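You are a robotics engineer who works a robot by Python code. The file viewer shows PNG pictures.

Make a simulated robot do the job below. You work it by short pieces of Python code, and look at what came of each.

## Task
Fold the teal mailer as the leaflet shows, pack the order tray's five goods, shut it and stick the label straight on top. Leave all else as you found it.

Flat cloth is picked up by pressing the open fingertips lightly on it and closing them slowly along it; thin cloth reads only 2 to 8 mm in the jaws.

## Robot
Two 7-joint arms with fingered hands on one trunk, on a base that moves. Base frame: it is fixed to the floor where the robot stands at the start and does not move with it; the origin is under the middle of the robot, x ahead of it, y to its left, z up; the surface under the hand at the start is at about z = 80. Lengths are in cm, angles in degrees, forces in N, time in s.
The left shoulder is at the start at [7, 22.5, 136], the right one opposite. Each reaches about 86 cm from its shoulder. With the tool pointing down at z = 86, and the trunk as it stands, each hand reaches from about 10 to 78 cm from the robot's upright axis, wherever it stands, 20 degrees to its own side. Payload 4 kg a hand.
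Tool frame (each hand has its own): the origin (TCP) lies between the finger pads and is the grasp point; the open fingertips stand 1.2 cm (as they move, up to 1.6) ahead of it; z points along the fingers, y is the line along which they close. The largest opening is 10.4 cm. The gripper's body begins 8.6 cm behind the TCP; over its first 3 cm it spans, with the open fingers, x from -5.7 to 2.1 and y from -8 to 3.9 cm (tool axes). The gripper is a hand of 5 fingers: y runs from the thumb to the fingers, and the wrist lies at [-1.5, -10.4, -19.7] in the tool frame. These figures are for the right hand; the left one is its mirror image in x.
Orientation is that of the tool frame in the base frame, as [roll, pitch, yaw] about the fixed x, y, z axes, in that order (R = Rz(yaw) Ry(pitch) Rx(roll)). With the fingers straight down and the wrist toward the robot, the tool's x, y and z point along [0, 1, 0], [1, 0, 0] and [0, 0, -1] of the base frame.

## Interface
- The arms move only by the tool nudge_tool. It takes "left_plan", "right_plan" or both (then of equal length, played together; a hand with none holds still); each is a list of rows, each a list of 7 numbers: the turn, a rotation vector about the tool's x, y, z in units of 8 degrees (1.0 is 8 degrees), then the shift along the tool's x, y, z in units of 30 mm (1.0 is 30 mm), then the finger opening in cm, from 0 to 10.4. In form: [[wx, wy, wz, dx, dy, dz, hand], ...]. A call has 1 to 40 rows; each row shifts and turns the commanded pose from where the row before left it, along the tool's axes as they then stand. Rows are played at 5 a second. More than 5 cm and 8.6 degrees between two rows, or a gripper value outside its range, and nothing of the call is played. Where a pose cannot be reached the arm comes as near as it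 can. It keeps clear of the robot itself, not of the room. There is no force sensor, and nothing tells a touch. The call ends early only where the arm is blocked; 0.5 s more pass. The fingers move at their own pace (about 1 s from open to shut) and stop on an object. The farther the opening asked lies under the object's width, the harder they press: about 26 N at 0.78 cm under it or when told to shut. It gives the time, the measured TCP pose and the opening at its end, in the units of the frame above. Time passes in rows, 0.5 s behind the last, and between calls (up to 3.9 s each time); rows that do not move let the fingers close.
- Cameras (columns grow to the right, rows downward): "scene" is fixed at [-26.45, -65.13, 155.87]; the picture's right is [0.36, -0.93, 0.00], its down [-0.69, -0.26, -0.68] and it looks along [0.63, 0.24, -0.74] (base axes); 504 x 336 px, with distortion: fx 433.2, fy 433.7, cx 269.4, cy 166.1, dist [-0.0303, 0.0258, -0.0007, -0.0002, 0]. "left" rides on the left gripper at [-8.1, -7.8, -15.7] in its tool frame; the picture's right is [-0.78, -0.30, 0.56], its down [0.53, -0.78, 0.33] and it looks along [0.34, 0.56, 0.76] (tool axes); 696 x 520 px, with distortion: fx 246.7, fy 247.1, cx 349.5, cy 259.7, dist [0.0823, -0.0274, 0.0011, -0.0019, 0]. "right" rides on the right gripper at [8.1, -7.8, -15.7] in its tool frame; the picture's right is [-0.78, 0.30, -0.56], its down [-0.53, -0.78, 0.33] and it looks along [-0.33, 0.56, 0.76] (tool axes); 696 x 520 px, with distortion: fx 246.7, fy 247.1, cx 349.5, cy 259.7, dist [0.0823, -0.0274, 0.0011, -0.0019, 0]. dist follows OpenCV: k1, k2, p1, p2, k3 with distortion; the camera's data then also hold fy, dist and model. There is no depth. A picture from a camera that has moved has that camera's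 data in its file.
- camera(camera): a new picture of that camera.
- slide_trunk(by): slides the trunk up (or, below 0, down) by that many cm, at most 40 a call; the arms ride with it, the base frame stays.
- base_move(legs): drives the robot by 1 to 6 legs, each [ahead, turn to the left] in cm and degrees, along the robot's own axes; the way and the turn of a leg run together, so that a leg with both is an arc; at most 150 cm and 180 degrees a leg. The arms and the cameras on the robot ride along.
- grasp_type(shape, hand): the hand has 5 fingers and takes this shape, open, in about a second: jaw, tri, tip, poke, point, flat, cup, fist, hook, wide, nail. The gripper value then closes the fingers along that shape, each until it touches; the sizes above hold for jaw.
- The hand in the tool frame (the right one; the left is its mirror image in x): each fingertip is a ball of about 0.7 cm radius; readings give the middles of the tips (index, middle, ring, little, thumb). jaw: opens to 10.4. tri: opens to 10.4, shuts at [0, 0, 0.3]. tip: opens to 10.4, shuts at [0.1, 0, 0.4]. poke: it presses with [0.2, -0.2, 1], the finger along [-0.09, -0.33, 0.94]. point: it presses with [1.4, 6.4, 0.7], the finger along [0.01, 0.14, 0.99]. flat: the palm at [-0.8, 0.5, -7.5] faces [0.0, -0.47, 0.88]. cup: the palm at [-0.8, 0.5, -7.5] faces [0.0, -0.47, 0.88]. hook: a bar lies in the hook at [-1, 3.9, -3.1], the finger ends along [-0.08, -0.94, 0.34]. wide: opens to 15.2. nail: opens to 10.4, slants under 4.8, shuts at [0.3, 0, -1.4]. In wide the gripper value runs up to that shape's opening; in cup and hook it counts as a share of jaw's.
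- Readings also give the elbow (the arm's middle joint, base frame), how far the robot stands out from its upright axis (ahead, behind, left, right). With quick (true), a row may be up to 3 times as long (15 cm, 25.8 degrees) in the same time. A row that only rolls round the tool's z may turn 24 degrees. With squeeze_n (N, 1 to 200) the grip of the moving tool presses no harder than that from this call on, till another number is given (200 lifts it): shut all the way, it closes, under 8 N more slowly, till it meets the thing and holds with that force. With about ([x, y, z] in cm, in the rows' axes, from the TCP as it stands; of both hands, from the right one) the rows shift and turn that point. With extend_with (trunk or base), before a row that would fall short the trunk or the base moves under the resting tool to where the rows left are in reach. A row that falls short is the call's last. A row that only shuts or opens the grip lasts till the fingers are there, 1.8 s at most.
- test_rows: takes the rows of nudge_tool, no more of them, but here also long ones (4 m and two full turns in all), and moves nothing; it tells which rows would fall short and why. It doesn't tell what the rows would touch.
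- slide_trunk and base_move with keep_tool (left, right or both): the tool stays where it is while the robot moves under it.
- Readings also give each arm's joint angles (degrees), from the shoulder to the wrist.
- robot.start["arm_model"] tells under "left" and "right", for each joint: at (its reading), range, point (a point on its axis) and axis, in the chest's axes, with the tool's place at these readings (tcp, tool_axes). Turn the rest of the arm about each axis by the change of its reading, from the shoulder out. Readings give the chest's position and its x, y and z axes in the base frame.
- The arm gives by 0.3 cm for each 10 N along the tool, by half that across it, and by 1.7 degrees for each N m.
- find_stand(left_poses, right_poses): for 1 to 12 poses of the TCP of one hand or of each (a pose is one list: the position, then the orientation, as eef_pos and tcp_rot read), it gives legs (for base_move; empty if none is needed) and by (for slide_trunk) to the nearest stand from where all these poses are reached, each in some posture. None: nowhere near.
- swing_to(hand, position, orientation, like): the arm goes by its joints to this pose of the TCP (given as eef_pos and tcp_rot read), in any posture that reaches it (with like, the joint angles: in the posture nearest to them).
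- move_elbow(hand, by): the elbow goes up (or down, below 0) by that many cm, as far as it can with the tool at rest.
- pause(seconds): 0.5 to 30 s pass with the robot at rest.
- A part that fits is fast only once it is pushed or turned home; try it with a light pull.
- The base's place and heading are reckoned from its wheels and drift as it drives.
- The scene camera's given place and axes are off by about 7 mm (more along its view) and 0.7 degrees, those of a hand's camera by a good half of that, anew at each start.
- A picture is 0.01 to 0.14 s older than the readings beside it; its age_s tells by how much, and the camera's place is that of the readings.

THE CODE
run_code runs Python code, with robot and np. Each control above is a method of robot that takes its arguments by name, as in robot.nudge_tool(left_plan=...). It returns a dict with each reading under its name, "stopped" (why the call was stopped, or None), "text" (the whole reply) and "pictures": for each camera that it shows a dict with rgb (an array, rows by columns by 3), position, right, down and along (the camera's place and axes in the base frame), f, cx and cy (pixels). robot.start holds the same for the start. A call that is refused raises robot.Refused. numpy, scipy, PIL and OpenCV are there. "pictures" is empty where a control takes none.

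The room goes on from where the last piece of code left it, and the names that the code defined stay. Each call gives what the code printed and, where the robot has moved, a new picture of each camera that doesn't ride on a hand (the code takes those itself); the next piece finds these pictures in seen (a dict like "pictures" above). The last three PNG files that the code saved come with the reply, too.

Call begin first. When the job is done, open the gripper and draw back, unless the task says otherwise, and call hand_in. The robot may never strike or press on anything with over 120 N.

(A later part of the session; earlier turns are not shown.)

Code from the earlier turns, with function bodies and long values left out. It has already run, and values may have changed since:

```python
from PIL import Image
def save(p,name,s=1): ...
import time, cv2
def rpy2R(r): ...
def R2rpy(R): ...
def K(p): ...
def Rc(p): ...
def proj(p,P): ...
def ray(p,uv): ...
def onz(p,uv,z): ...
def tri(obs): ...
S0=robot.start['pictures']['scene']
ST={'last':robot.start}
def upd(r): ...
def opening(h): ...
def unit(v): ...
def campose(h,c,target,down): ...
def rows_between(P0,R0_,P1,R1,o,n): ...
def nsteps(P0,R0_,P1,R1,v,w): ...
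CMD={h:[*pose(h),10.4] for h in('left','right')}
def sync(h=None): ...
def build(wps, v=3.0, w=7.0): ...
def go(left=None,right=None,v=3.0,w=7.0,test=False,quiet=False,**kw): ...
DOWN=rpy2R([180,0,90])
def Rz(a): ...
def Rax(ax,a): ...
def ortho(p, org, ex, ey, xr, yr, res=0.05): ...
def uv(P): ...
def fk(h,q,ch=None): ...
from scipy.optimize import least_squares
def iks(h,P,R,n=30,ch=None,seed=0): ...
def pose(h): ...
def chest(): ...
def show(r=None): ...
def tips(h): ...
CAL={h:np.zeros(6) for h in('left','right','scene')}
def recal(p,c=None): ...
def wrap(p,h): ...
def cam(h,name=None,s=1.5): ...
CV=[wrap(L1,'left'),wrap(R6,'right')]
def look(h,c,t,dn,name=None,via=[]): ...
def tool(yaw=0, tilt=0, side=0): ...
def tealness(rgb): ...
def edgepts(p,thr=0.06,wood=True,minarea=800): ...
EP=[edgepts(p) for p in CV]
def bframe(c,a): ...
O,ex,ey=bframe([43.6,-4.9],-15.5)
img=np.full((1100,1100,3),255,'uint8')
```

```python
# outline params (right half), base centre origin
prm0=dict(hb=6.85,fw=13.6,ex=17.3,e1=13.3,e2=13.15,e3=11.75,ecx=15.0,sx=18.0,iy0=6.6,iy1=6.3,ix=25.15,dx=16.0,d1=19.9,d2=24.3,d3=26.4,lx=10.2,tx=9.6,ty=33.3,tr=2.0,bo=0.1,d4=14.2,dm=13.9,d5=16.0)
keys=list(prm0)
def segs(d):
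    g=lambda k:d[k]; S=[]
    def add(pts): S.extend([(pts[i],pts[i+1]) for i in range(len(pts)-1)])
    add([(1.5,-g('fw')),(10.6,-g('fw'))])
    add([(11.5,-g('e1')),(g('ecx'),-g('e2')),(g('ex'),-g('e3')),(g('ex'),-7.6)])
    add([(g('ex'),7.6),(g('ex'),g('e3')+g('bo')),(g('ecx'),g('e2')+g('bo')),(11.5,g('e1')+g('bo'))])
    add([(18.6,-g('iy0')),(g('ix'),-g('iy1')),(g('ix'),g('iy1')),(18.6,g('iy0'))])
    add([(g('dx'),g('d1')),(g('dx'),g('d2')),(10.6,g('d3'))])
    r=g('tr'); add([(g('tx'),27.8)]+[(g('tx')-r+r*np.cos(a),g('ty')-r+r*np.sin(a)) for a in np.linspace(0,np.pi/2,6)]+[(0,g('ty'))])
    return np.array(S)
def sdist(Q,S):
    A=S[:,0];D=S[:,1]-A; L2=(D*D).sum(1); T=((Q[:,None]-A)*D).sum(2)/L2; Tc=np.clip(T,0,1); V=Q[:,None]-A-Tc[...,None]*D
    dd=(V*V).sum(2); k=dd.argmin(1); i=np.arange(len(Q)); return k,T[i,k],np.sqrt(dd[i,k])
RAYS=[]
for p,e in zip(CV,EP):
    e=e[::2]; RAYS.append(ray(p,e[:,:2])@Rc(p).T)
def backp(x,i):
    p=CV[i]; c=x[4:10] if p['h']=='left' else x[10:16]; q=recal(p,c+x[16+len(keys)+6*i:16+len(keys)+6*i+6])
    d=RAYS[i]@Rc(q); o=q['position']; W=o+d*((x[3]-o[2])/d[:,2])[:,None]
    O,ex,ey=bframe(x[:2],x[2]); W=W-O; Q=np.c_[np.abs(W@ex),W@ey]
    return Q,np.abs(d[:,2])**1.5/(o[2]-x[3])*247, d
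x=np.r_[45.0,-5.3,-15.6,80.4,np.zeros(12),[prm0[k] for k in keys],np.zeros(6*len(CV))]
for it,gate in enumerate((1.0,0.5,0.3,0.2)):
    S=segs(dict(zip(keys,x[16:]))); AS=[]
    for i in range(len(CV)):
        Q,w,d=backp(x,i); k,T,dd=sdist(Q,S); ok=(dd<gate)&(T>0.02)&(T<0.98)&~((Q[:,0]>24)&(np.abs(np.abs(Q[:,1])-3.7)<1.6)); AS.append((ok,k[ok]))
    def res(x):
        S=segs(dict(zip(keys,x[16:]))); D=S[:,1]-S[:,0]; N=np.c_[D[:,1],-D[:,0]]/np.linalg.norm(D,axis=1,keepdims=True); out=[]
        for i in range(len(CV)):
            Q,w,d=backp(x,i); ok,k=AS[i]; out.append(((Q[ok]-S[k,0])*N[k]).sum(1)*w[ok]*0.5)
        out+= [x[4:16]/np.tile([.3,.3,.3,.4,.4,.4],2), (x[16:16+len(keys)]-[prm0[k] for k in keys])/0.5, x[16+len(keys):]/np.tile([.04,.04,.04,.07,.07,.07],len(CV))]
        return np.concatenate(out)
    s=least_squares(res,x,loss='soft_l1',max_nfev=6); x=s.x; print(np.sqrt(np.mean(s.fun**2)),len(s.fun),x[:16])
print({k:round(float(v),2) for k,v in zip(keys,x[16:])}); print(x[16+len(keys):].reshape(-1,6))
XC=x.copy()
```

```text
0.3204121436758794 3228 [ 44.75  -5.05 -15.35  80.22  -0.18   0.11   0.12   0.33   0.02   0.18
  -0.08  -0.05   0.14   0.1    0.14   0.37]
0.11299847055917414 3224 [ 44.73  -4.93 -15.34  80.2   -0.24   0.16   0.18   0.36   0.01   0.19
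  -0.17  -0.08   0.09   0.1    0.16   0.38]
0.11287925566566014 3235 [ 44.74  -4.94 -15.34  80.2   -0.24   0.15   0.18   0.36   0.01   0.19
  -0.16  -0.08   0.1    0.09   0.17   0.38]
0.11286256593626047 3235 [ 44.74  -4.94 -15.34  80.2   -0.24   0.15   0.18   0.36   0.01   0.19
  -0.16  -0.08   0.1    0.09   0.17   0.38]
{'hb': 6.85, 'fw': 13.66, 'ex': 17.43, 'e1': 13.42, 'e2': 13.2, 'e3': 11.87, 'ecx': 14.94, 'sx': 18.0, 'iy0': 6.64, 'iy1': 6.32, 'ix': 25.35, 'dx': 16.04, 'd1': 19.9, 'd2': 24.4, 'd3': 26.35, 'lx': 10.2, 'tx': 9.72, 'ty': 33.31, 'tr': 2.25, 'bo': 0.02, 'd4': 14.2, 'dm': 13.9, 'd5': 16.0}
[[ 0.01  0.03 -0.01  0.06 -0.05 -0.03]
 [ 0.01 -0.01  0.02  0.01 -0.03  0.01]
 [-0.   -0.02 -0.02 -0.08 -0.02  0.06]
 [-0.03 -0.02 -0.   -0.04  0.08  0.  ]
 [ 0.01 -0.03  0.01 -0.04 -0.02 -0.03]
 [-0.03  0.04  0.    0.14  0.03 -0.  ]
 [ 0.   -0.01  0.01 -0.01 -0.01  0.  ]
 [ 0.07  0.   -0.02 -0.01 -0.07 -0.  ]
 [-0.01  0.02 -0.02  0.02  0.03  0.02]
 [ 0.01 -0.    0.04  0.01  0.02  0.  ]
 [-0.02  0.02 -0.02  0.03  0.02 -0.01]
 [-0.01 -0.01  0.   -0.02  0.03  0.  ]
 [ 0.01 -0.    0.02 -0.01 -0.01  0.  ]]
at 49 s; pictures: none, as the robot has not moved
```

```python
CAL['left']=XC[4:10].copy(); CAL['right']=XC[10:16].copy()
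CV=[recal(p) for p in CV]
O,ex,ey=bframe(XC[:2],XC[2]); O[2]=80.2
def grid(img,xr,yr,res,step=1,flipy=True):
    img=img.copy()
    for k in range(int(np.ceil(xr[0])),int(xr[1])+1,step):
        u=int(round((k-xr[0])/res)); cv2.line(img,(u,0),(u,10),(255,255,0)); cv2.putText(img,str(k),(u-6,22),0,0.35,(255,255,0))
    for k in range(int(np.ceil(yr[0])),int(yr[1])+1,step):
        u=int(round((k-yr[0])/res)); cv2.line(img,(0,u),(10,u),(255,255,0)); cv2.putText(img,str(-k if flipy else k),(12,u+4),0,0.35,(255,255,0))
    return img
a=ortho(CV[4],O,ex,-ey,(5,27),(-15,15),0.025); Image.fromarray(grid(a,(5,27),(-15,15),0.025)).save('a.png')
a=ortho(CV[7],O,ex,-ey,(-2,20),(-35,-5),0.025); Image.fromarray(grid(a,(-2,20),(-35,-5),0.025)).save('b.png')
# crease profiles
def prof(p,axis,rng,band):
    if axis=='x': im=ortho(p,O,ex,ey,rng,band,0.02)[...,1].astype('f').mean(0)
    else: im=ortho(p,O,ex,ey,band,rng,0.02)[...,1].astype('f').mean(1)
    d=cv2.GaussianBlur(im[None],(0,0),25)[0]-im
    from scipy.signal import find_peaks
    k,_=find_peaks(d,height=1.5,distance=15); return [round(rng[0]+0.02*i,2) for i in k]
for i in(3,4,5): print('side',prof(CV[i],'x',(8,24),(-2,2)),'ear',prof(CV[i],'x',(8,14),(8,12)),'lid',prof(CV[i],'x',(8,14),(16,24)),'y',prof(CV[i],'y',(-9,30),(0,8)))
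# scene camera
SS=wrap(S0,'scene'); e=edgepts(SS); S=segs(dict(zip(keys,XC[16:])))
D=S[:,1]-S[:,0]; N=np.c_[D[:,1],-D[:,0]]/np.linalg.norm(D,axis=1,keepdims=True)
def bq(c):
    W=onz(recal(SS,c),e[:,:2],80.2)-O; return np.c_[np.abs(W@ex),W@ey]
c=np.zeros(6)
for gate in(2,1,0.5,0.4):
    k,T,dd=sdist(bq(c),S); ok=(dd<gate)&(T>0.02)&(T<0.98)
    s=least_squares(lambda c:np.r_[((bq(c)[ok]-S[k[ok],0])*N[k[ok]]).sum(1)/0.3,c/[.7,.7,1,.7,.7,.7]],c,loss='soft_l1'); c=s.x; print(c,ok.sum(),np.std(s.fun[:-6])*.3)
CAL['scene']=c
```

```text
side [np.float64(8.2), np.float64(9.78), np.float64(11.4), np.float64(13.46), np.float64(14.24), np.float64(15.68), np.float64(16.48), np.float64(18.22), np.float64(18.9), np.float64(22.28)] ear [np.float64(8.98), np.float64(11.12), np.float64(12.64), np.float64(13.38)] lid [np.float64(8.02), np.float64(10.32), np.float64(12.54)] y [np.float64(-6.88), np.float64(6.92), np.float64(13.72), np.float64(27.2)]
side [np.float64(9.68), np.float64(11.28), np.float64(15.6), np.float64(18.06), np.float64(18.76), np.float64(22.06), np.float64(23.3), np.float64(23.6)] ear [np.float64(10.96), np.float64(12.52)] lid [np.float64(8.68), np.float64(10.16), np.float64(12.38), np.float64(13.9)] y [np.float64(-8.32), np.float64(-6.96), np.float64(6.82), np.float64(13.6), np.float64(27.02)]
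side [np.float64(9.52), np.float64(11.14), np.float64(13.16), np.float64(13.98), np.float64(16.22), np.float64(17.96), np.float64(18.64)] ear [np.float64(8.6), np.float64(10.8)] lid [np.float64(8.48), np.float64(9.98), np.float64(11.5), np.float64(12.24), np.float64(12.84)] y [np.float64(-6.8), np.float64(7.02), np.float64(13.84), np.float64(27.38)]
[ 0.28 -0.36 -1.08  0.65 -0.2  -0.02] 322 0.2678153958026993
[ 0.29 -0.14 -0.88  0.54 -0.18 -0.05] 323 0.06414566185003913
[ 0.28 -0.12 -0.87  0.53 -0.18 -0.05] 322 0.06327692140884175
[ 0.27 -0.11 -0.87  0.53 -0.19 -0.05] 321 0.062157481627859806
at 49 s; pictures: a.png, b.png
```

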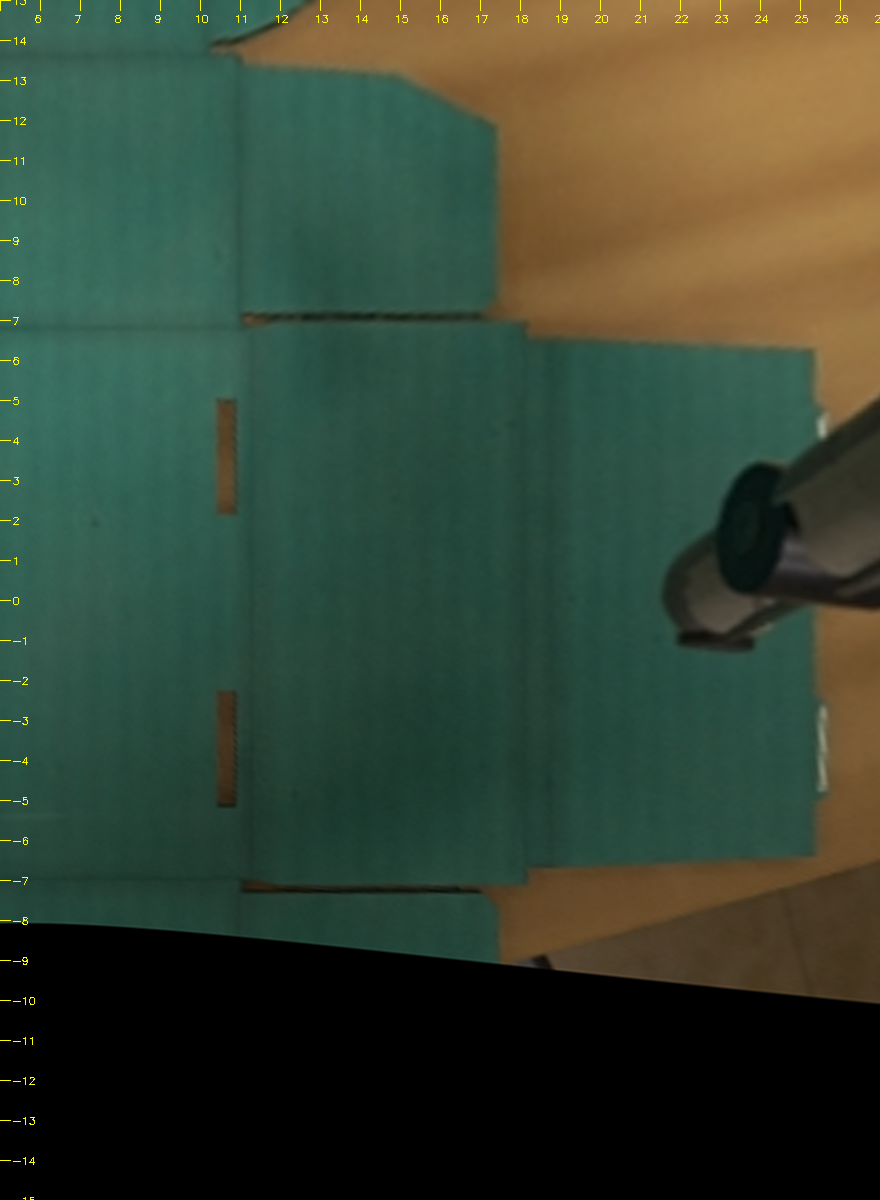

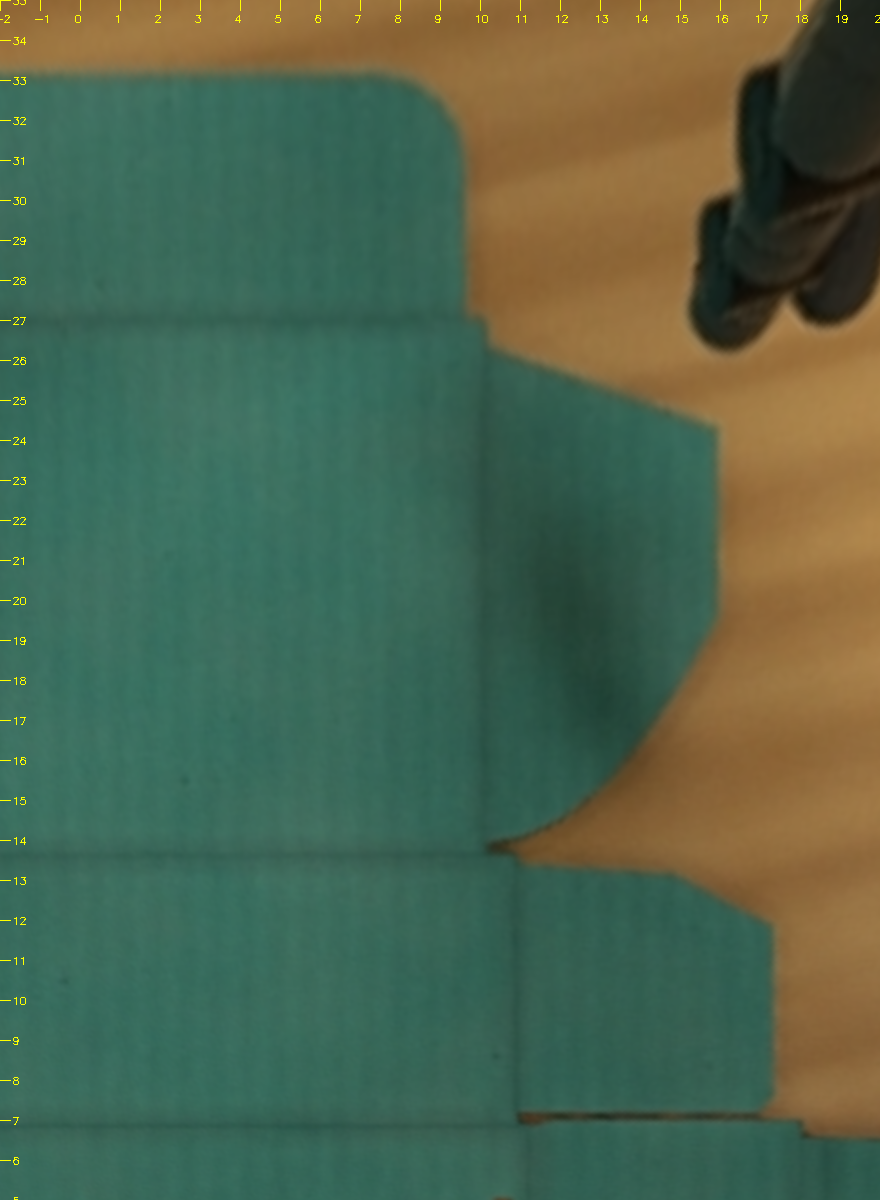

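```python
def shape(h,s):
    r=upd(robot.grasp_type(shape=s,hand=h)); CMD[h][2]=min(15.2 if s=='wide' else 10.4,round(opening(h)+0.06,1)) if s in('jaw','wide','tri','tip','nail') else CMD[h][2]; return r
def grip(h,o,n=1,**kw):
    r=upd(robot.nudge_tool(**{h+'_plan':[[0,0,0,0,0,0,o]]*n},**kw)); CMD[h][2]=o; return r
go(right=([46,-24,96],tool(0,0)))
pl=[([50,-1,92],tool(-10,0,-20))]
P,R=campose('left',[44,-2,104],[56,-24,101],[-0.5,0,-1]); print(P,R2rpy(R)); 
for dn in ([-0.5,0,-1],[-1,0,-1],[-1,0,-0.4]):
    P,R=campose('left',[40,2,106],[60,-20,92],dn); print(P,R2rpy(R)); go(left=(P,R),test=True)
```

```text
right at [ 45.88 -23.9   96.1 ] err [-0.12  0.1   0.1 ] rot err 0.3 op 10.4
[ 51.63 -18.93  98.57] [108.28  56.16   3.  ]
[ 49.76 -10.51  94.92] [142.37  56.34  44.2 ]
TEST every row is in reach
[ 49.35 -11.07  95.22] [144.7   67.5   51.57]
TEST every row is in reach
[ 48.97 -11.81  95.83] [168.87  81.72  82.33]
TEST every row is in reach
at 51 s; pictures: scene
```

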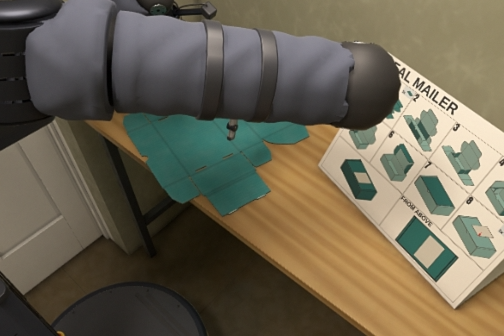

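```python
pl=([44,0,93],tool(-45,10,-15))
if go(left=pl,test=True): go(left=pl)
go(right=([48,-22,95],tool(0,0))); show()
HP={}
def handview(p,h):
    P,R=pose(h); return grid(ortho(p,P,-R[:,1],R[:,2],(-13,13),(-20,4),0.05),(-13,13),(-20,4),0.05,step=2,flipy=False)
ims=[]
for s,o in(('jaw',10.4),('jaw',0),('nail',4),('nail',0),('poke',None),('point',None)):
    shape('right',s)
    if o is not None: grip('right',o)
    p=cam('left'); HP[(s,o)]=(p,np.array(ST['last']['right_fingertips'])); print(s,o,ST['last']['right_fingertips'],opening('right'))
    ims.append(handview(p,'right'))
save(p,'l.png',1.5)
Image.fromarray(np.vstack([np.hstack(ims[:3]),np.hstack(ims[3:])])).save('a.png')
```

```text
TEST every row is in reach
left at [43.91  0.02 92.92] err [-0.09  0.02 -0.08] rot err 0.3 op 10.38
right at [ 47.87 -21.99  95.06] err [-0.13  0.01  0.06] rot err 0.2 op 10.4
t 54.4 stopped: None chest [ -0.18 -10.28 135.9 ]
  left [43.9   0.03 92.9 ] [170.2  14.8  45. ] op 10.38 jaw q [ 16.  46. -45. 108.  60. -39.  -2.] el [ 15.66  34.42 113.22]
  right [ 47.87 -21.99  95.06] [179.9  -0.1  89.8] op 10.4 jaw q [  73.   37. -111.  113.   23.  -69.   99.] el [ 32.41 -51.41 126.91]
jaw 10.4 [[0.63, 5.8, 0.33], [-1.09, 5.85, 0.4], [-2.74, 5.99, 0.03], [-4.32, 5.69, -1.87], [0.0, -5.92, 0.21]] 10.4
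jaw 0 [[0.62, 0.29, 0.37], [-1.12, 0.21, 0.38], [-2.69, 0.29, -0.06], [-4.28, 0.48, -1.18], [0.03, -0.47, 0.32]] 0.0
nail 4 [[0.16, 2.63, -1.44], [-0.87, -0.37, -4.82], [-2.47, -0.71, -5.56], [-3.57, -0.8, -6.27], [0.04, -2.65, -1.57]] 3.95
nail 0 [[-0.03, 4.2, 0.64], [-0.9, -0.46, -4.78], [-2.52, -0.75, -5.61], [-3.66, -0.81, -6.21], [0.31, -1.36, -1.58]] 6.15
poke None [[0.04, 0.56, 0.48], [-0.96, -0.46, -4.29], [-2.5, -0.58, -5.1], [-3.77, -0.86, -5.73], [1.14, -0.04, -3.69]] 0.0
point None [[1.41, 6.8, -0.17], [-1.05, -0.64, -5.46], [-2.54, -0.99, -5.88], [-3.82, -0.9, -6.1], [1.85, 3.46, -2.83]] 0.0
at 73 s; pictures: scene, l.png, a.png
```

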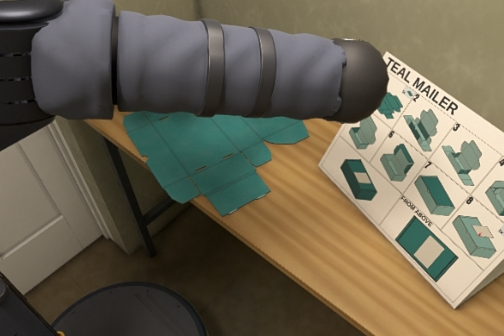

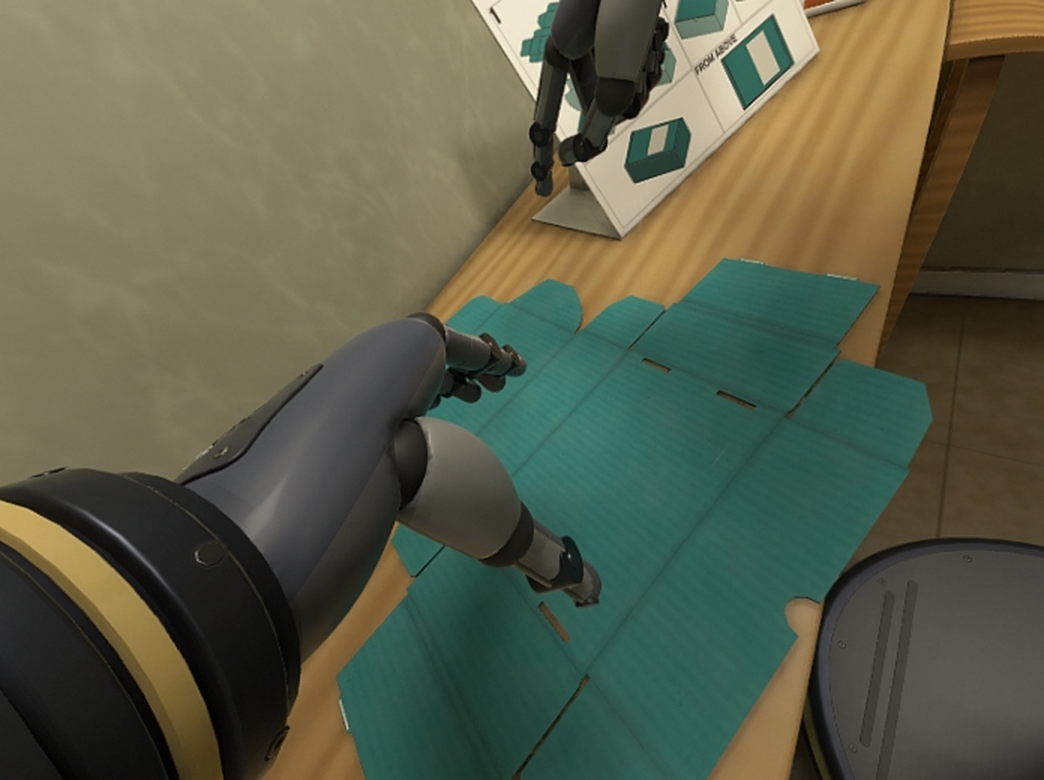

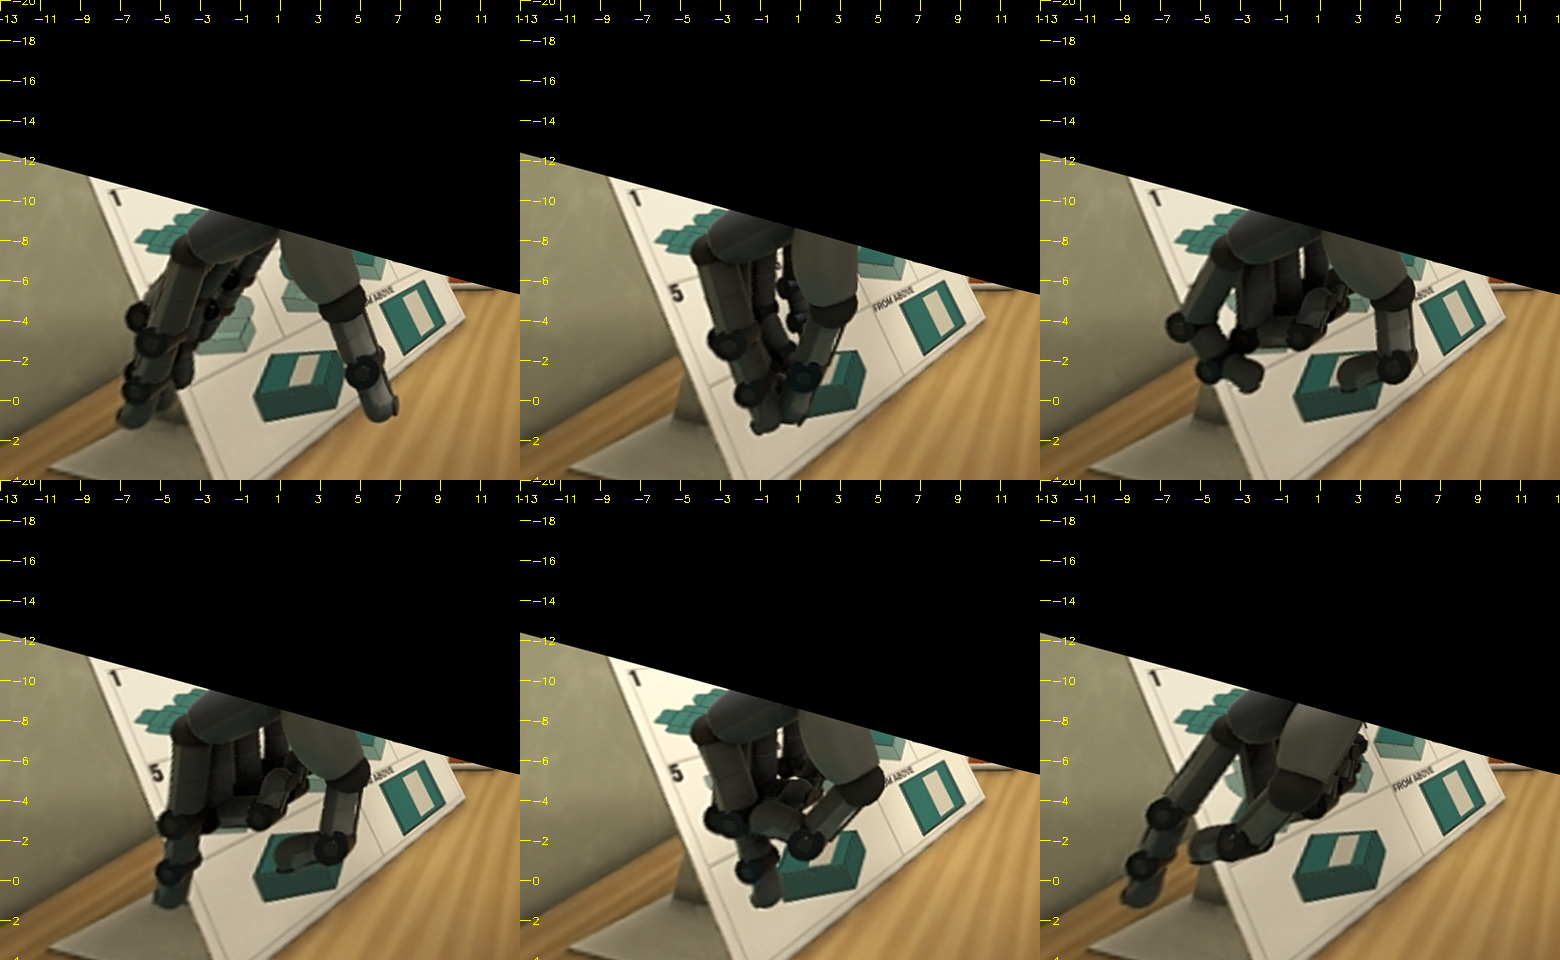

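```python
ZT=80.0
# panels: name:(parent, hinge point (flat), hinge axis (positive folds up), polygon)
PAN={}
def mirror(poly): return [(-a,b) for a,b in poly]
PAN['base']=(None,None,None,[(-11.3,-6.9),(11.3,-6.9),(11.3,6.9),(-11.3,6.9)])
notch=[(1.1*np.cos(a),-13.66+1.1*np.sin(a)) for a in np.linspace(np.pi,0,7)]
PAN['F']=('base',(0,-6.9),(-1,0),[(-11,-6.9),(-11,-13.66)]+notch+[(11,-13.66),(11,-6.9)])
PAN['B']=('base',(0,6.9),(1,0),[(-11,6.9),(-11,13.7),(11,13.7),(11,6.9)])
PAN['L']=('B',(0,13.7),(1,0),[(-10.18,13.7),(-10.18,27.15),(10.18,27.15),(10.18,13.7)])
tk=[(9.72,27.15)]+[(9.72-2.25+2.25*np.cos(a),33.3-2.25+2.25*np.sin(a)) for a in np.linspace(0,np.pi/2,5)]
PAN['T']=('L',(0,27.15),(1,0),tk+mirror(tk)[::-1])
ear=[(11,7.25),(17.05,7.25),(17.43,7.65),(17.43,11.87),(14.94,13.2),(11,13.45)]
for s,nm in((1,'r'),(-1,'l')):
    m=(lambda p:p) if s>0 else mirror
    PAN['eB'+nm]=('B',(11*s,0),(0,-s),m(ear)); PAN['eF'+nm]=('F',(11*s,0),(0,-s),m([(a,-b) for a,b in ear]))
    PAN['S'+nm]=('base',(11.3*s,0),(0,-s),m([(11.3,-7.05),(18.1,-7.05),(18.1,7.05),(11.3,7.05)]))
    PAN['M'+nm]=('S'+nm,(18.1*s,0),(0,-s),m([(18.1,-6.66),(18.78,-6.64),(18.78,6.64),(18.1,6.66)]))
    PAN['I'+nm]=('M'+nm,(18.78*s,0),(0,-s),m([(18.78,-6.64),(25.35,-6.32),(25.35,-4.85),(25.65,-4.7),(25.65,-2.6),(25.35,-2.45),(25.35,2.45),(25.65,2.6),(25.65,4.7),(25.35,4.85),(25.35,6.32),(18.78,6.64)]))
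    PAN['D'+nm]=('L',(10.18*s,0),(0,-s),m([(10.18,13.9),(11.3,14.15),(12.5,14.8),(13.6,15.9),(14.9,17.7),(16.04,19.6),(16.04,24.4),(10.18,26.45)]))
BOX=dict(u=XC[0],v=XC[1],a=XC[2],z=80.12,rx=0,ry=0,**{k:0. for k in PAN if k!='base'})
def boxR(b=None):
    b=b or BOX; return Rz(b['a']-90)@Rax([1,0,0],b['rx'])@Rax([0,1,0],b['ry'])
def frames(b=None):
    b=b or BOX; F={'base':(boxR(b),np.array([b['u'],b['v'],b['z']]))}
    for k,(par,hp,ax,poly) in PAN.items():
        if par is None: continue
        R,t=F[par]; Ri=Rax([ax[0],ax[1],0],b[k]); p=np.array([hp[0],hp[1],0.]); F[k]=(R@Ri,t+R@(p-Ri@p))
    return F
def bp(x,y,z=0,pan='base',b=None):
    if b is None and pan=='base': return boxR()@np.array([x,y,z],float)+[BOX['u'],BOX['v'],BOX['z']]
    R,t=frames(b)[pan]; return R@np.array([x,y,z],float)+t
def tob(P): return (np.array(P)-[BOX['u'],BOX['v'],BOX['z']])@boxR()
SLOTS=[[(s*10.42,q*2.2),(s*10.9,q*2.2),(s*10.9,q*5.1),(s*10.42,q*5.1)] for s in(1,-1) for q in(1,-1)]
def overlay(p,name=None,b=None,s=2,crop=None,pts=None,only=None):
    img=np.array(Image.fromarray(p['rgb']).resize((int(p['rgb'].shape[1]*s),int(p['rgb'].shape[0]*s)),Image.LANCZOS)); F=frames(b)
    for k,poly in [(k,v[3]) for k,v in PAN.items()]+[('base',q) for q in SLOTS]:
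        if only is not None and k not in only: continue
        R,t=F[k]; Q=np.c_[np.array(poly+[poly[0]],float),np.zeros(len(poly)+1)]
        Q=np.vstack([np.linspace(Q[i],Q[i+1],max(2,int(np.linalg.norm(Q[i]-Q[i+1])*3))) for i in range(len(Q)-1)])@R.T+t
        C=(Q-p['position'])@Rc(p).T; ok=(C[:,2]>1)&((C[:,0]**2+C[:,1]**2)<3.3*C[:,2]**2)
        if ok.any():
            for q in (proj(p,Q[ok])+0.5)*s-0.5: cv2.circle(img,(int(round(q[0])),int(round(q[1]))),1 if s>=2 else 0,(255,60,60),-1)
    if pts is not None:
        for q in (proj(p,pts)+0.5)*s-0.5: cv2.circle(img,(int(q[0]),int(q[1])),3,(255,255,0),-1)
    if crop: img=img[int(crop[1]*s):int(crop[3]*s),int(crop[0]*s):int(crop[2]*s)]
    if name: Image.fromarray(img).save(name)
    return img
shape('right','jaw'); go(right=([42,-32,96],tool(0,0),10.4))
go(left=[([45,-3,88],tool(-15.3),8.0),([44.74,-4.94,83],None)]); upd(robot.pause(seconds=1)); sync(); show()
for z in(82,81.5,81.3,81.1,80.9):
    go(left=([44.74,-4.94,z],tool(-15.3)),v=0.6); print(ST['last']['left_fingertips'],tips('left')[:,2])
p=cam('right'); overlay(p,'r.png')
```

```text
right at [ 41.74 -31.92  95.97] err [-0.26  0.08 -0.03] rot err 0.3 op 9.58
left at [44.69 -4.9  82.99] err [-0.05  0.04 -0.01] rot err 0.3 op 7.81
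t 78.7 stopped: None chest [ -0.12 -10.41 135.94]
  left [44.68 -4.87 83.  ] [179.7  -0.1  74.7] op 7.81 jaw q [  8.  19. -45.  98.  -3. -58.  37.] el [ 12.86  20.9  104.88]
  right [ 41.78 -31.92  95.99] [179.8  -0.1  89.8] op 9.58 jaw q [  74.   58. -117.  128.   14.  -64.   98.] el [ 24.77 -60.31 129.66]
left at [44.7  -5.05 81.95] err [-0.04 -0.11 -0.05] rot err 0.3 op 7.81
[[-0.63, 4.71, 0.41], [1.12, 4.71, 0.44], [2.72, 4.75, -0.04], [4.34, 4.82, -1.51], [-0.04, -4.73, 0.27]] [81.52 81.49 81.97 83.43 81.7 ]
left at [44.73 -5.08 81.5 ] err [-0.01 -0.14 -0.  ] rot err 0.3 op 7.77
[[-0.63, 4.71, 0.41], [1.12, 4.71, 0.44], [2.72, 4.75, -0.04], [4.34, 4.82, -1.51], [-0.04, -4.73, 0.27]] [81.07 81.04 81.52 82.98 81.25]
left at [44.73 -5.03 81.44] err [-0.01 -0.09  0.14] rot err 0.0 op 7.77
[[-0.63, 4.71, 0.41], [1.19, 4.72, 0.34], [2.72, 4.75, -0.04], [4.34, 4.82, -1.51], [-0.04, -4.73, 0.27]] [81.03 81.1  81.48 82.95 81.17]
left at [44.77 -5.02 81.43] err [ 0.03 -0.08  0.33] rot err 0.4 op 7.77
[[-0.63, 4.71, 0.41], [1.11, 4.69, 0.36], [2.72, 4.75, -0.04], [4.34, 4.82, -1.51], [-0.04, -4.73, 0.27]] [81.05 81.1  81.5  82.97 81.13]
left at [44.96 -5.07 81.36] err [ 0.22 -0.13  0.46] rot err 0.6 op 7.7
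[[-0.63, 4.71, 0.41], [1.06, 4.61, 0.48], [2.72, 4.75, -0.04], [4.34, 4.82, -1.51], [-0.04, -4.73, 0.27]] [81.   80.93 81.44 82.91 81.04]
at 83 s; pictures: scene, r.png
```

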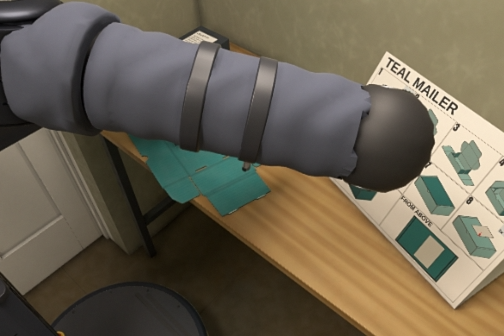

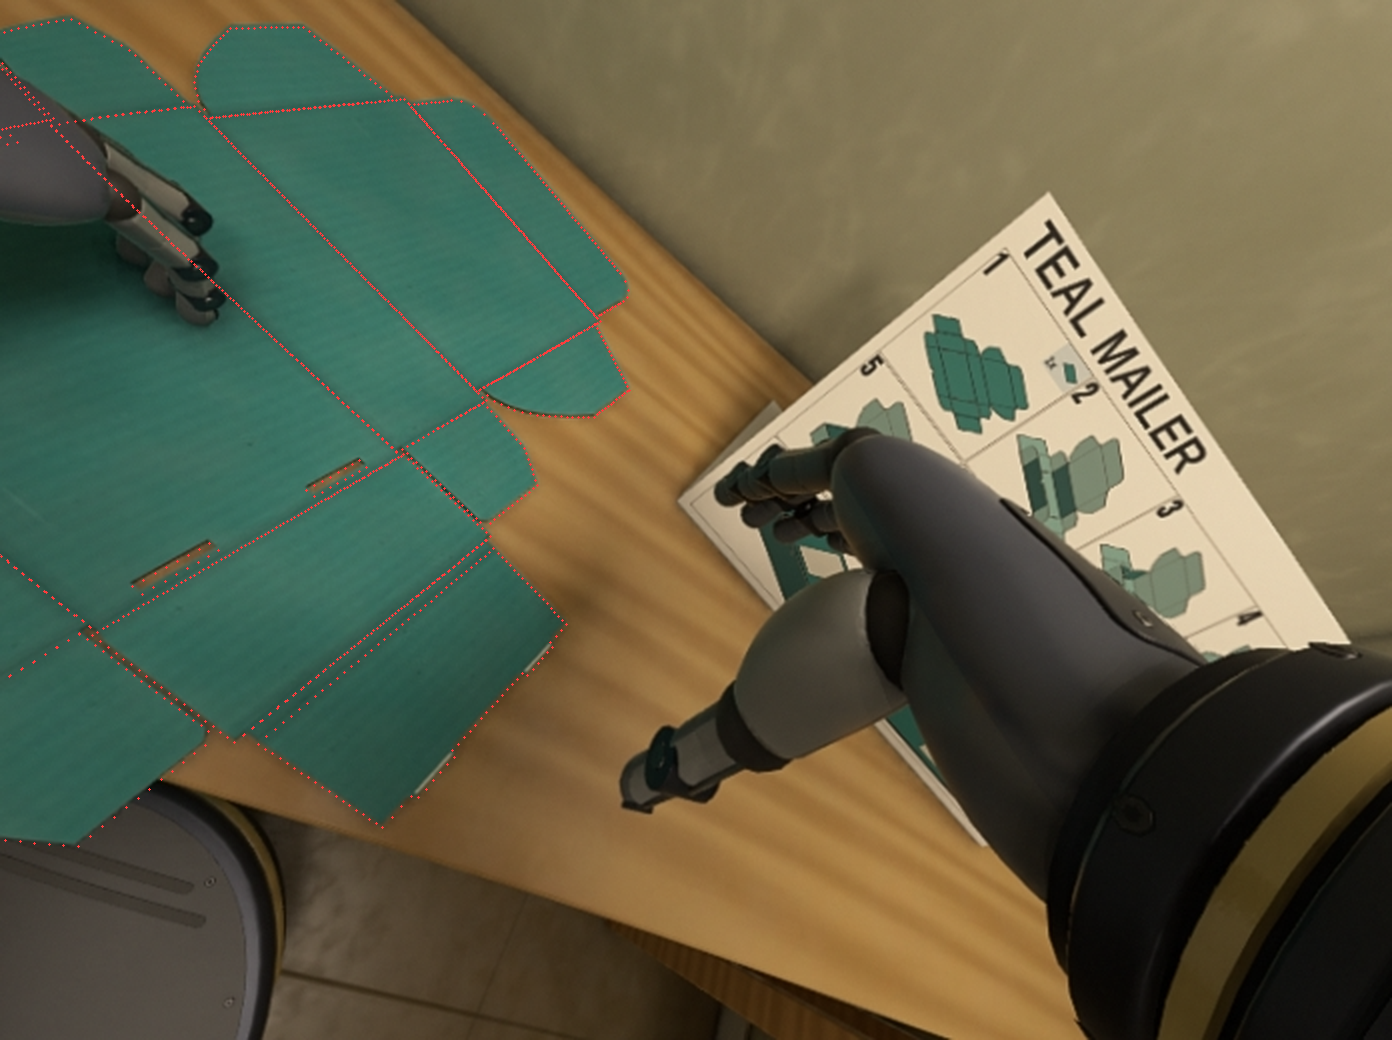

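```python
print(ST['last']['right_fingertips'])
go(left=([40.5,-8,80.95],tool(0)),v=0.6,w=2); print(ST['last']['left_fingertips'],tips('left')[:,2])
BOX.update(u=40.5,v=-8,a=0)
p=cam('right'); overlay(p,'r.png',s=1.5); p2=cam('left'); overlay(p2,'l.png',s=1.5)
```

```text
[[0.61, 5.93, 0.27], [-1.13, 5.89, 0.32], [-2.7, 5.91, 0.01], [-4.3, 5.75, -1.91], [0.02, -5.85, 0.23]]
left at [40.82 -8.09 81.39] err [ 0.32 -0.09  0.44] rot err 0.4 op 7.51
[[-0.54, 3.96, 0.4], [1.04, 4.54, 0.39], [2.66, 3.79, -0.03], [4.18, 4.06, -1.35], [0.18, -4.31, 0.39]] [81.01 81.02 81.44 82.76 80.98]
at 88 s; pictures: scene, r.png, l.png
```

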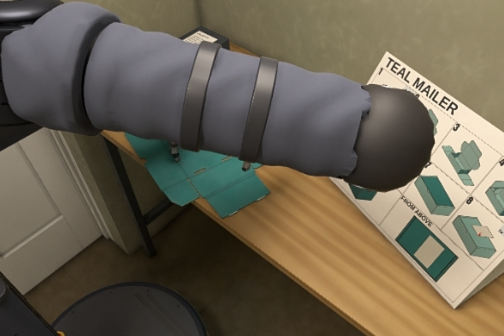

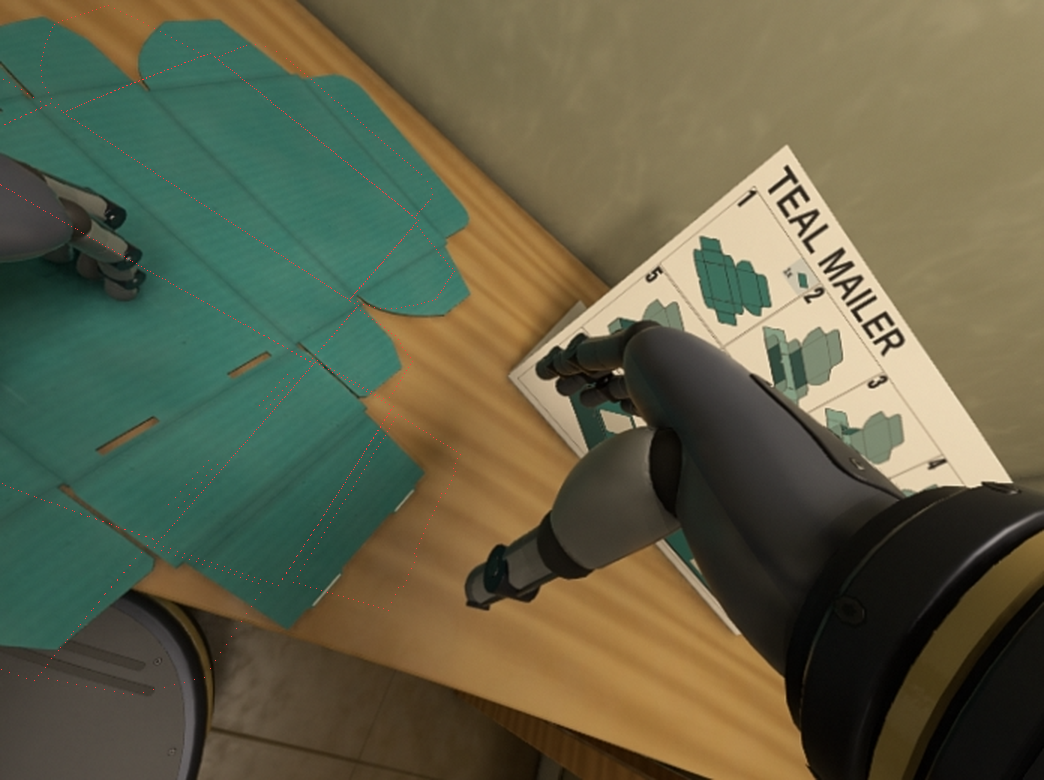

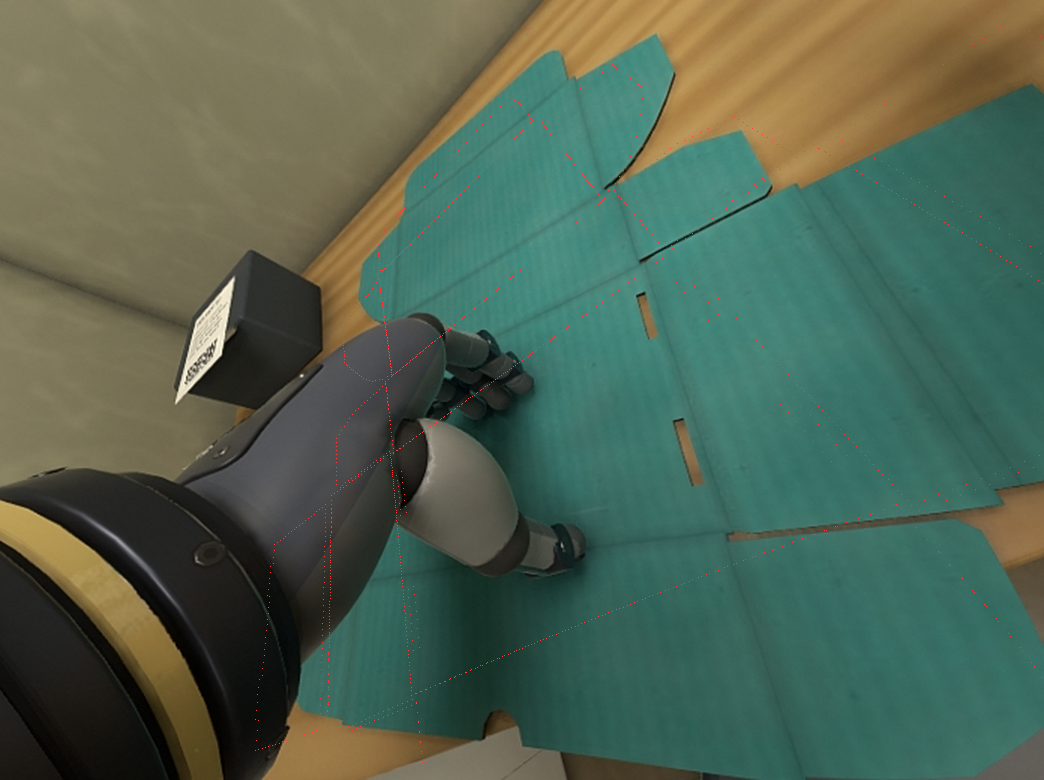

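```python
BOX.update(u=XC[0],v=XC[1],a=XC[2])
P,R=CMD['left'][:2]; go(left=(P+[0,0,3],R),v=1)
p=cam('right'); p2=cam('left')
def model_edges(b,pans=None):
    F=frames(b); out=[]
    for k,v in PAN.items():
        if pans is not None and k not in pans: continue
        R,t=F[k]; Q=np.c_[np.array(v[3],float),np.zeros(len(v[3]))]@R.T+t
        for i in range(len(Q)): out.append((Q[i],Q[(i+1)%len(Q)]))
    return np.array(out)
def fit_edges(ps,free,b=None,pans=None,gates=(12,6,3,2),verbose=True):
    b=dict(b or BOX); E=[edgepts(p) for p in ps]; E=[ray(p,e[:,:2]) for p,e in zip(ps,E)]
    def segn(b):
        S=model_edges(b,pans); out=[]
        for p in ps:
            A=S[:,0]-p['position'];B=S[:,1]-p['position']; A/=np.linalg.norm(A,axis=1,keepdims=True);B/=np.linalg.norm(B,axis=1,keepdims=True)
            N=np.cross(A,B); N/=np.linalg.norm(N,axis=1,keepdims=True)+1e-12; out.append((A,B,N))
        return out
    x=np.array([b[k] for k in free],float); x0=x.copy()
    for g in gates:
        AS=[]
        for p,d,(A,B,N) in zip(ps,E,segn(dict(b,**dict(zip(free,x))))):
            ins=(d@np.cross(N,A).T>0)&(d@np.cross(B,N).T>0); dist=np.abs(d@N.T)*p['f']; dist[~ins]=1e3; k=dist.argmin(1); ok=dist.min(1)<g; AS.append((ok,k[ok]))
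        def res(x): return np.concatenate([(d[ok]*N[k]).sum(1)*p['f'] for p,d,(A,B,N),(ok,k) in zip(ps,E,segn(dict(b,**dict(zip(free,x)))),AS)]+[(x-x0)*0.05])
        s=least_squares(res,x,loss='soft_l1',max_nfev=8); x=s.x
    b.update(dict(zip(free,map(float,x))))
    if verbose: print({k:round(b[k],2) for k in free},'n',len(s.fun),'of',sum(len(d) for d in E),'rms %.2f'%np.sqrt(np.mean(s.fun**2)))
    return b
BOX=fit_edges([p,p2],['u','v','a'],gates=(5,3,2))
A=BOX['a']
pl=[(bp(-7.5,3,3.5),tool(A-40),3.0)]
if go(left=pl,test=True):
    go(left=pl); go(left=(bp(-7.5,3,0.95),None),v=0.7); print(ST['last']['left_fingertips'],tips('left')[:,2])
shape('right','nail'); grip('right',4.5); print(ST['last']['right_fingertips'])
TH=np.array(ST['last']['right_fingertips'][4])
def at(pt,P,R): return (np.array(P,float)-R@np.array(pt,float),R)
pl=[at(TH,bp(12,-17,6),tool(A,35)),at(TH,bp(10.2,-16,-1.3),tool(A,35))]
if go(right=pl,test=True): go(right=pl); show()
overlay(cam('right'),'r.png',s=1.5); overlay(cam('left'),'l.png',s=1.5);
```

```text
left at [40.54 -7.88 83.85] err [ 0.04  0.12 -0.1 ] rot err 0.3 op 8.12
{'u': 43.99, 'v': -5.06, 'a': -14.78} n 1317 of 1406 rms 0.52
TEST every row is in reach
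left at [48.9   1.38 83.6 ] err [ 0.09 -0.04 -0.02] rot err 0.2 op 2.82
left at [48.92  1.16 81.57] err [ 0.12 -0.26  0.5 ] rot err 0.1 op 2.98
[[-0.59, 2.05, 0.44], [1.09, 2.13, 0.43], [2.68, 2.18, -0.01], [4.24, 2.36, -1.24], [0.02, -2.41, 0.3]] [81.13 81.14 81.58 82.8  81.27]
[[0.07, 2.99, -1.37], [-0.9, -0.27, -4.61], [-2.51, -0.63, -5.54], [-3.54, -0.8, -6.18], [0.06, -2.95, -1.45]]
TEST every row is in reach
right at [ 29.15 -11.6   79.38] err [0.11 0.14 0.06] rot err 0.1 op 4.54
t 101.1 stopped: None chest [ -0.17 -10.43 136.13]
  left [48.89  0.98 81.61] [180.    0.2  35.3] op 2.99 jaw q [ 31.  36. -64.  82.  57. -36. -18.] el [ 22.3   29.67 112.41]
  right [ 29.15 -11.6   79.38] [145.    0.1  75.2] op 4.54 nail q [  7.   8. -95.  76. -61. -97. 116.] el [ 10.41 -36.04 102.94]
at 101 s; pictures: scene, r.png, l.png
```

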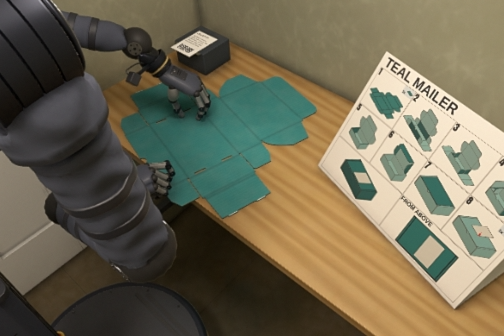

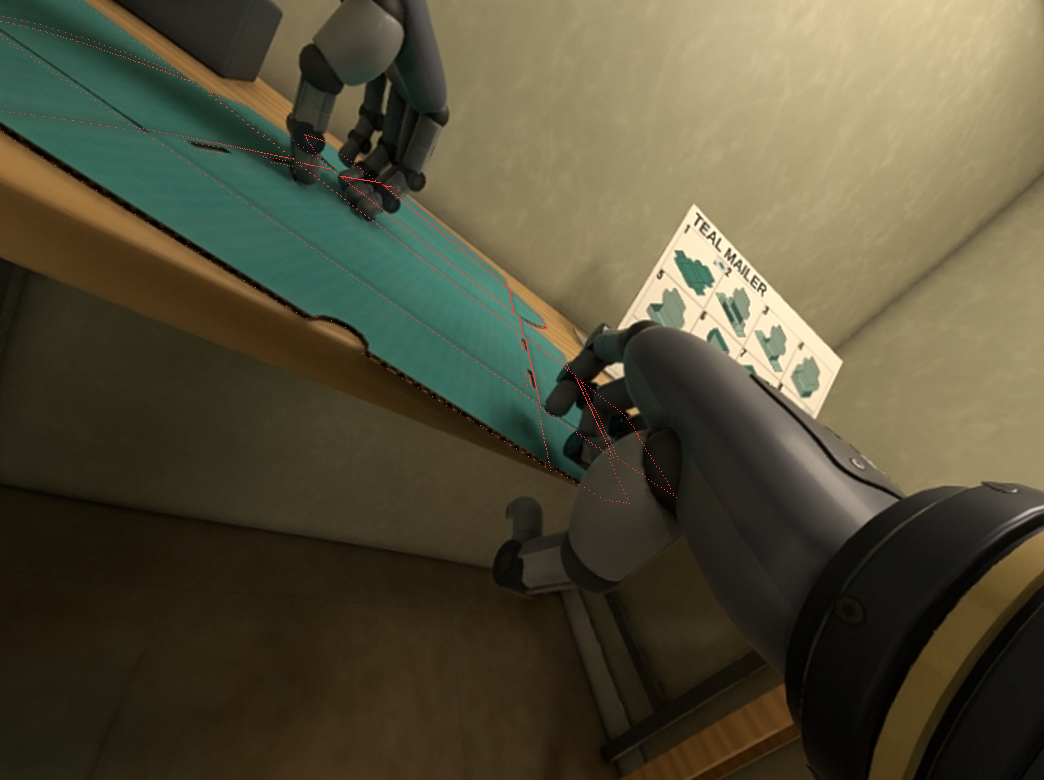

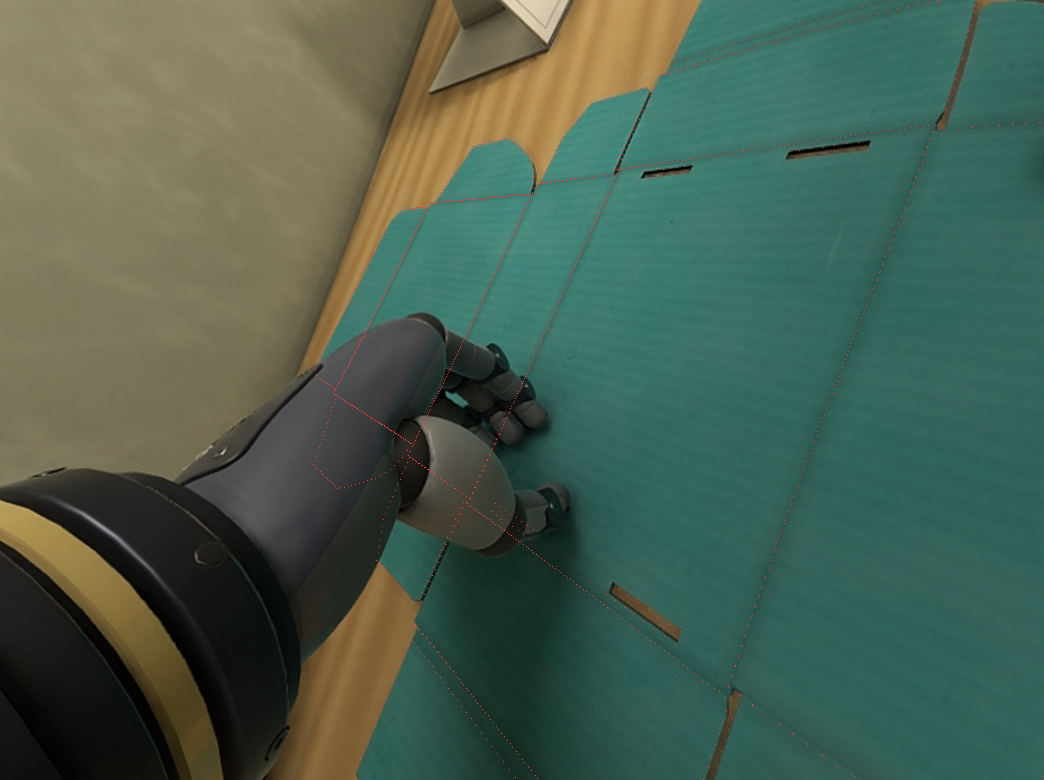

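```python
def arcF(th,r=5.7,off=0.95,x=10.0):
    t=np.radians(th); return bp(x,-6.9-r*np.cos(t)-off*np.sin(t),r*np.sin(t)-off*np.cos(t))
Rr=tool(A,35)
go(right=at(TH,bp(10.0,-12.5,-1.3),Rr),v=1)
go(right=[at(TH,arcF(t),Rr) for t in(0,10,20,30,40,50)],v=1.2); print(ST['last']['right_fingertips']); print(ST['last']['left_fingertips'])
BOX['F']=50
overlay(cam('right'),'r.png',s=1.5); overlay(cam('left'),'l.png',s=1.5);
```

```text
right at [ 32.64 -12.38  79.34] err [0.16 0.05 0.02] rot err 0.2 op 4.54
right at [ 33.57 -12.79  84.46] err [-0.08 -0.05  0.08] rot err 0.4 op 4.61
[[0.07, 2.99, -1.37], [-0.9, -0.27, -4.61], [-2.51, -0.63, -5.54], [-3.54, -0.8, -6.18], [0.03, -3.14, -1.4]]
[[-0.58, 2.05, 0.35], [1.12, 2.2, 0.39], [2.68, 2.18, -0.01], [4.24, 2.36, -1.24], [-0.09, -2.21, 0.36]]
at 104 s; pictures: scene, r.png, l.png
```

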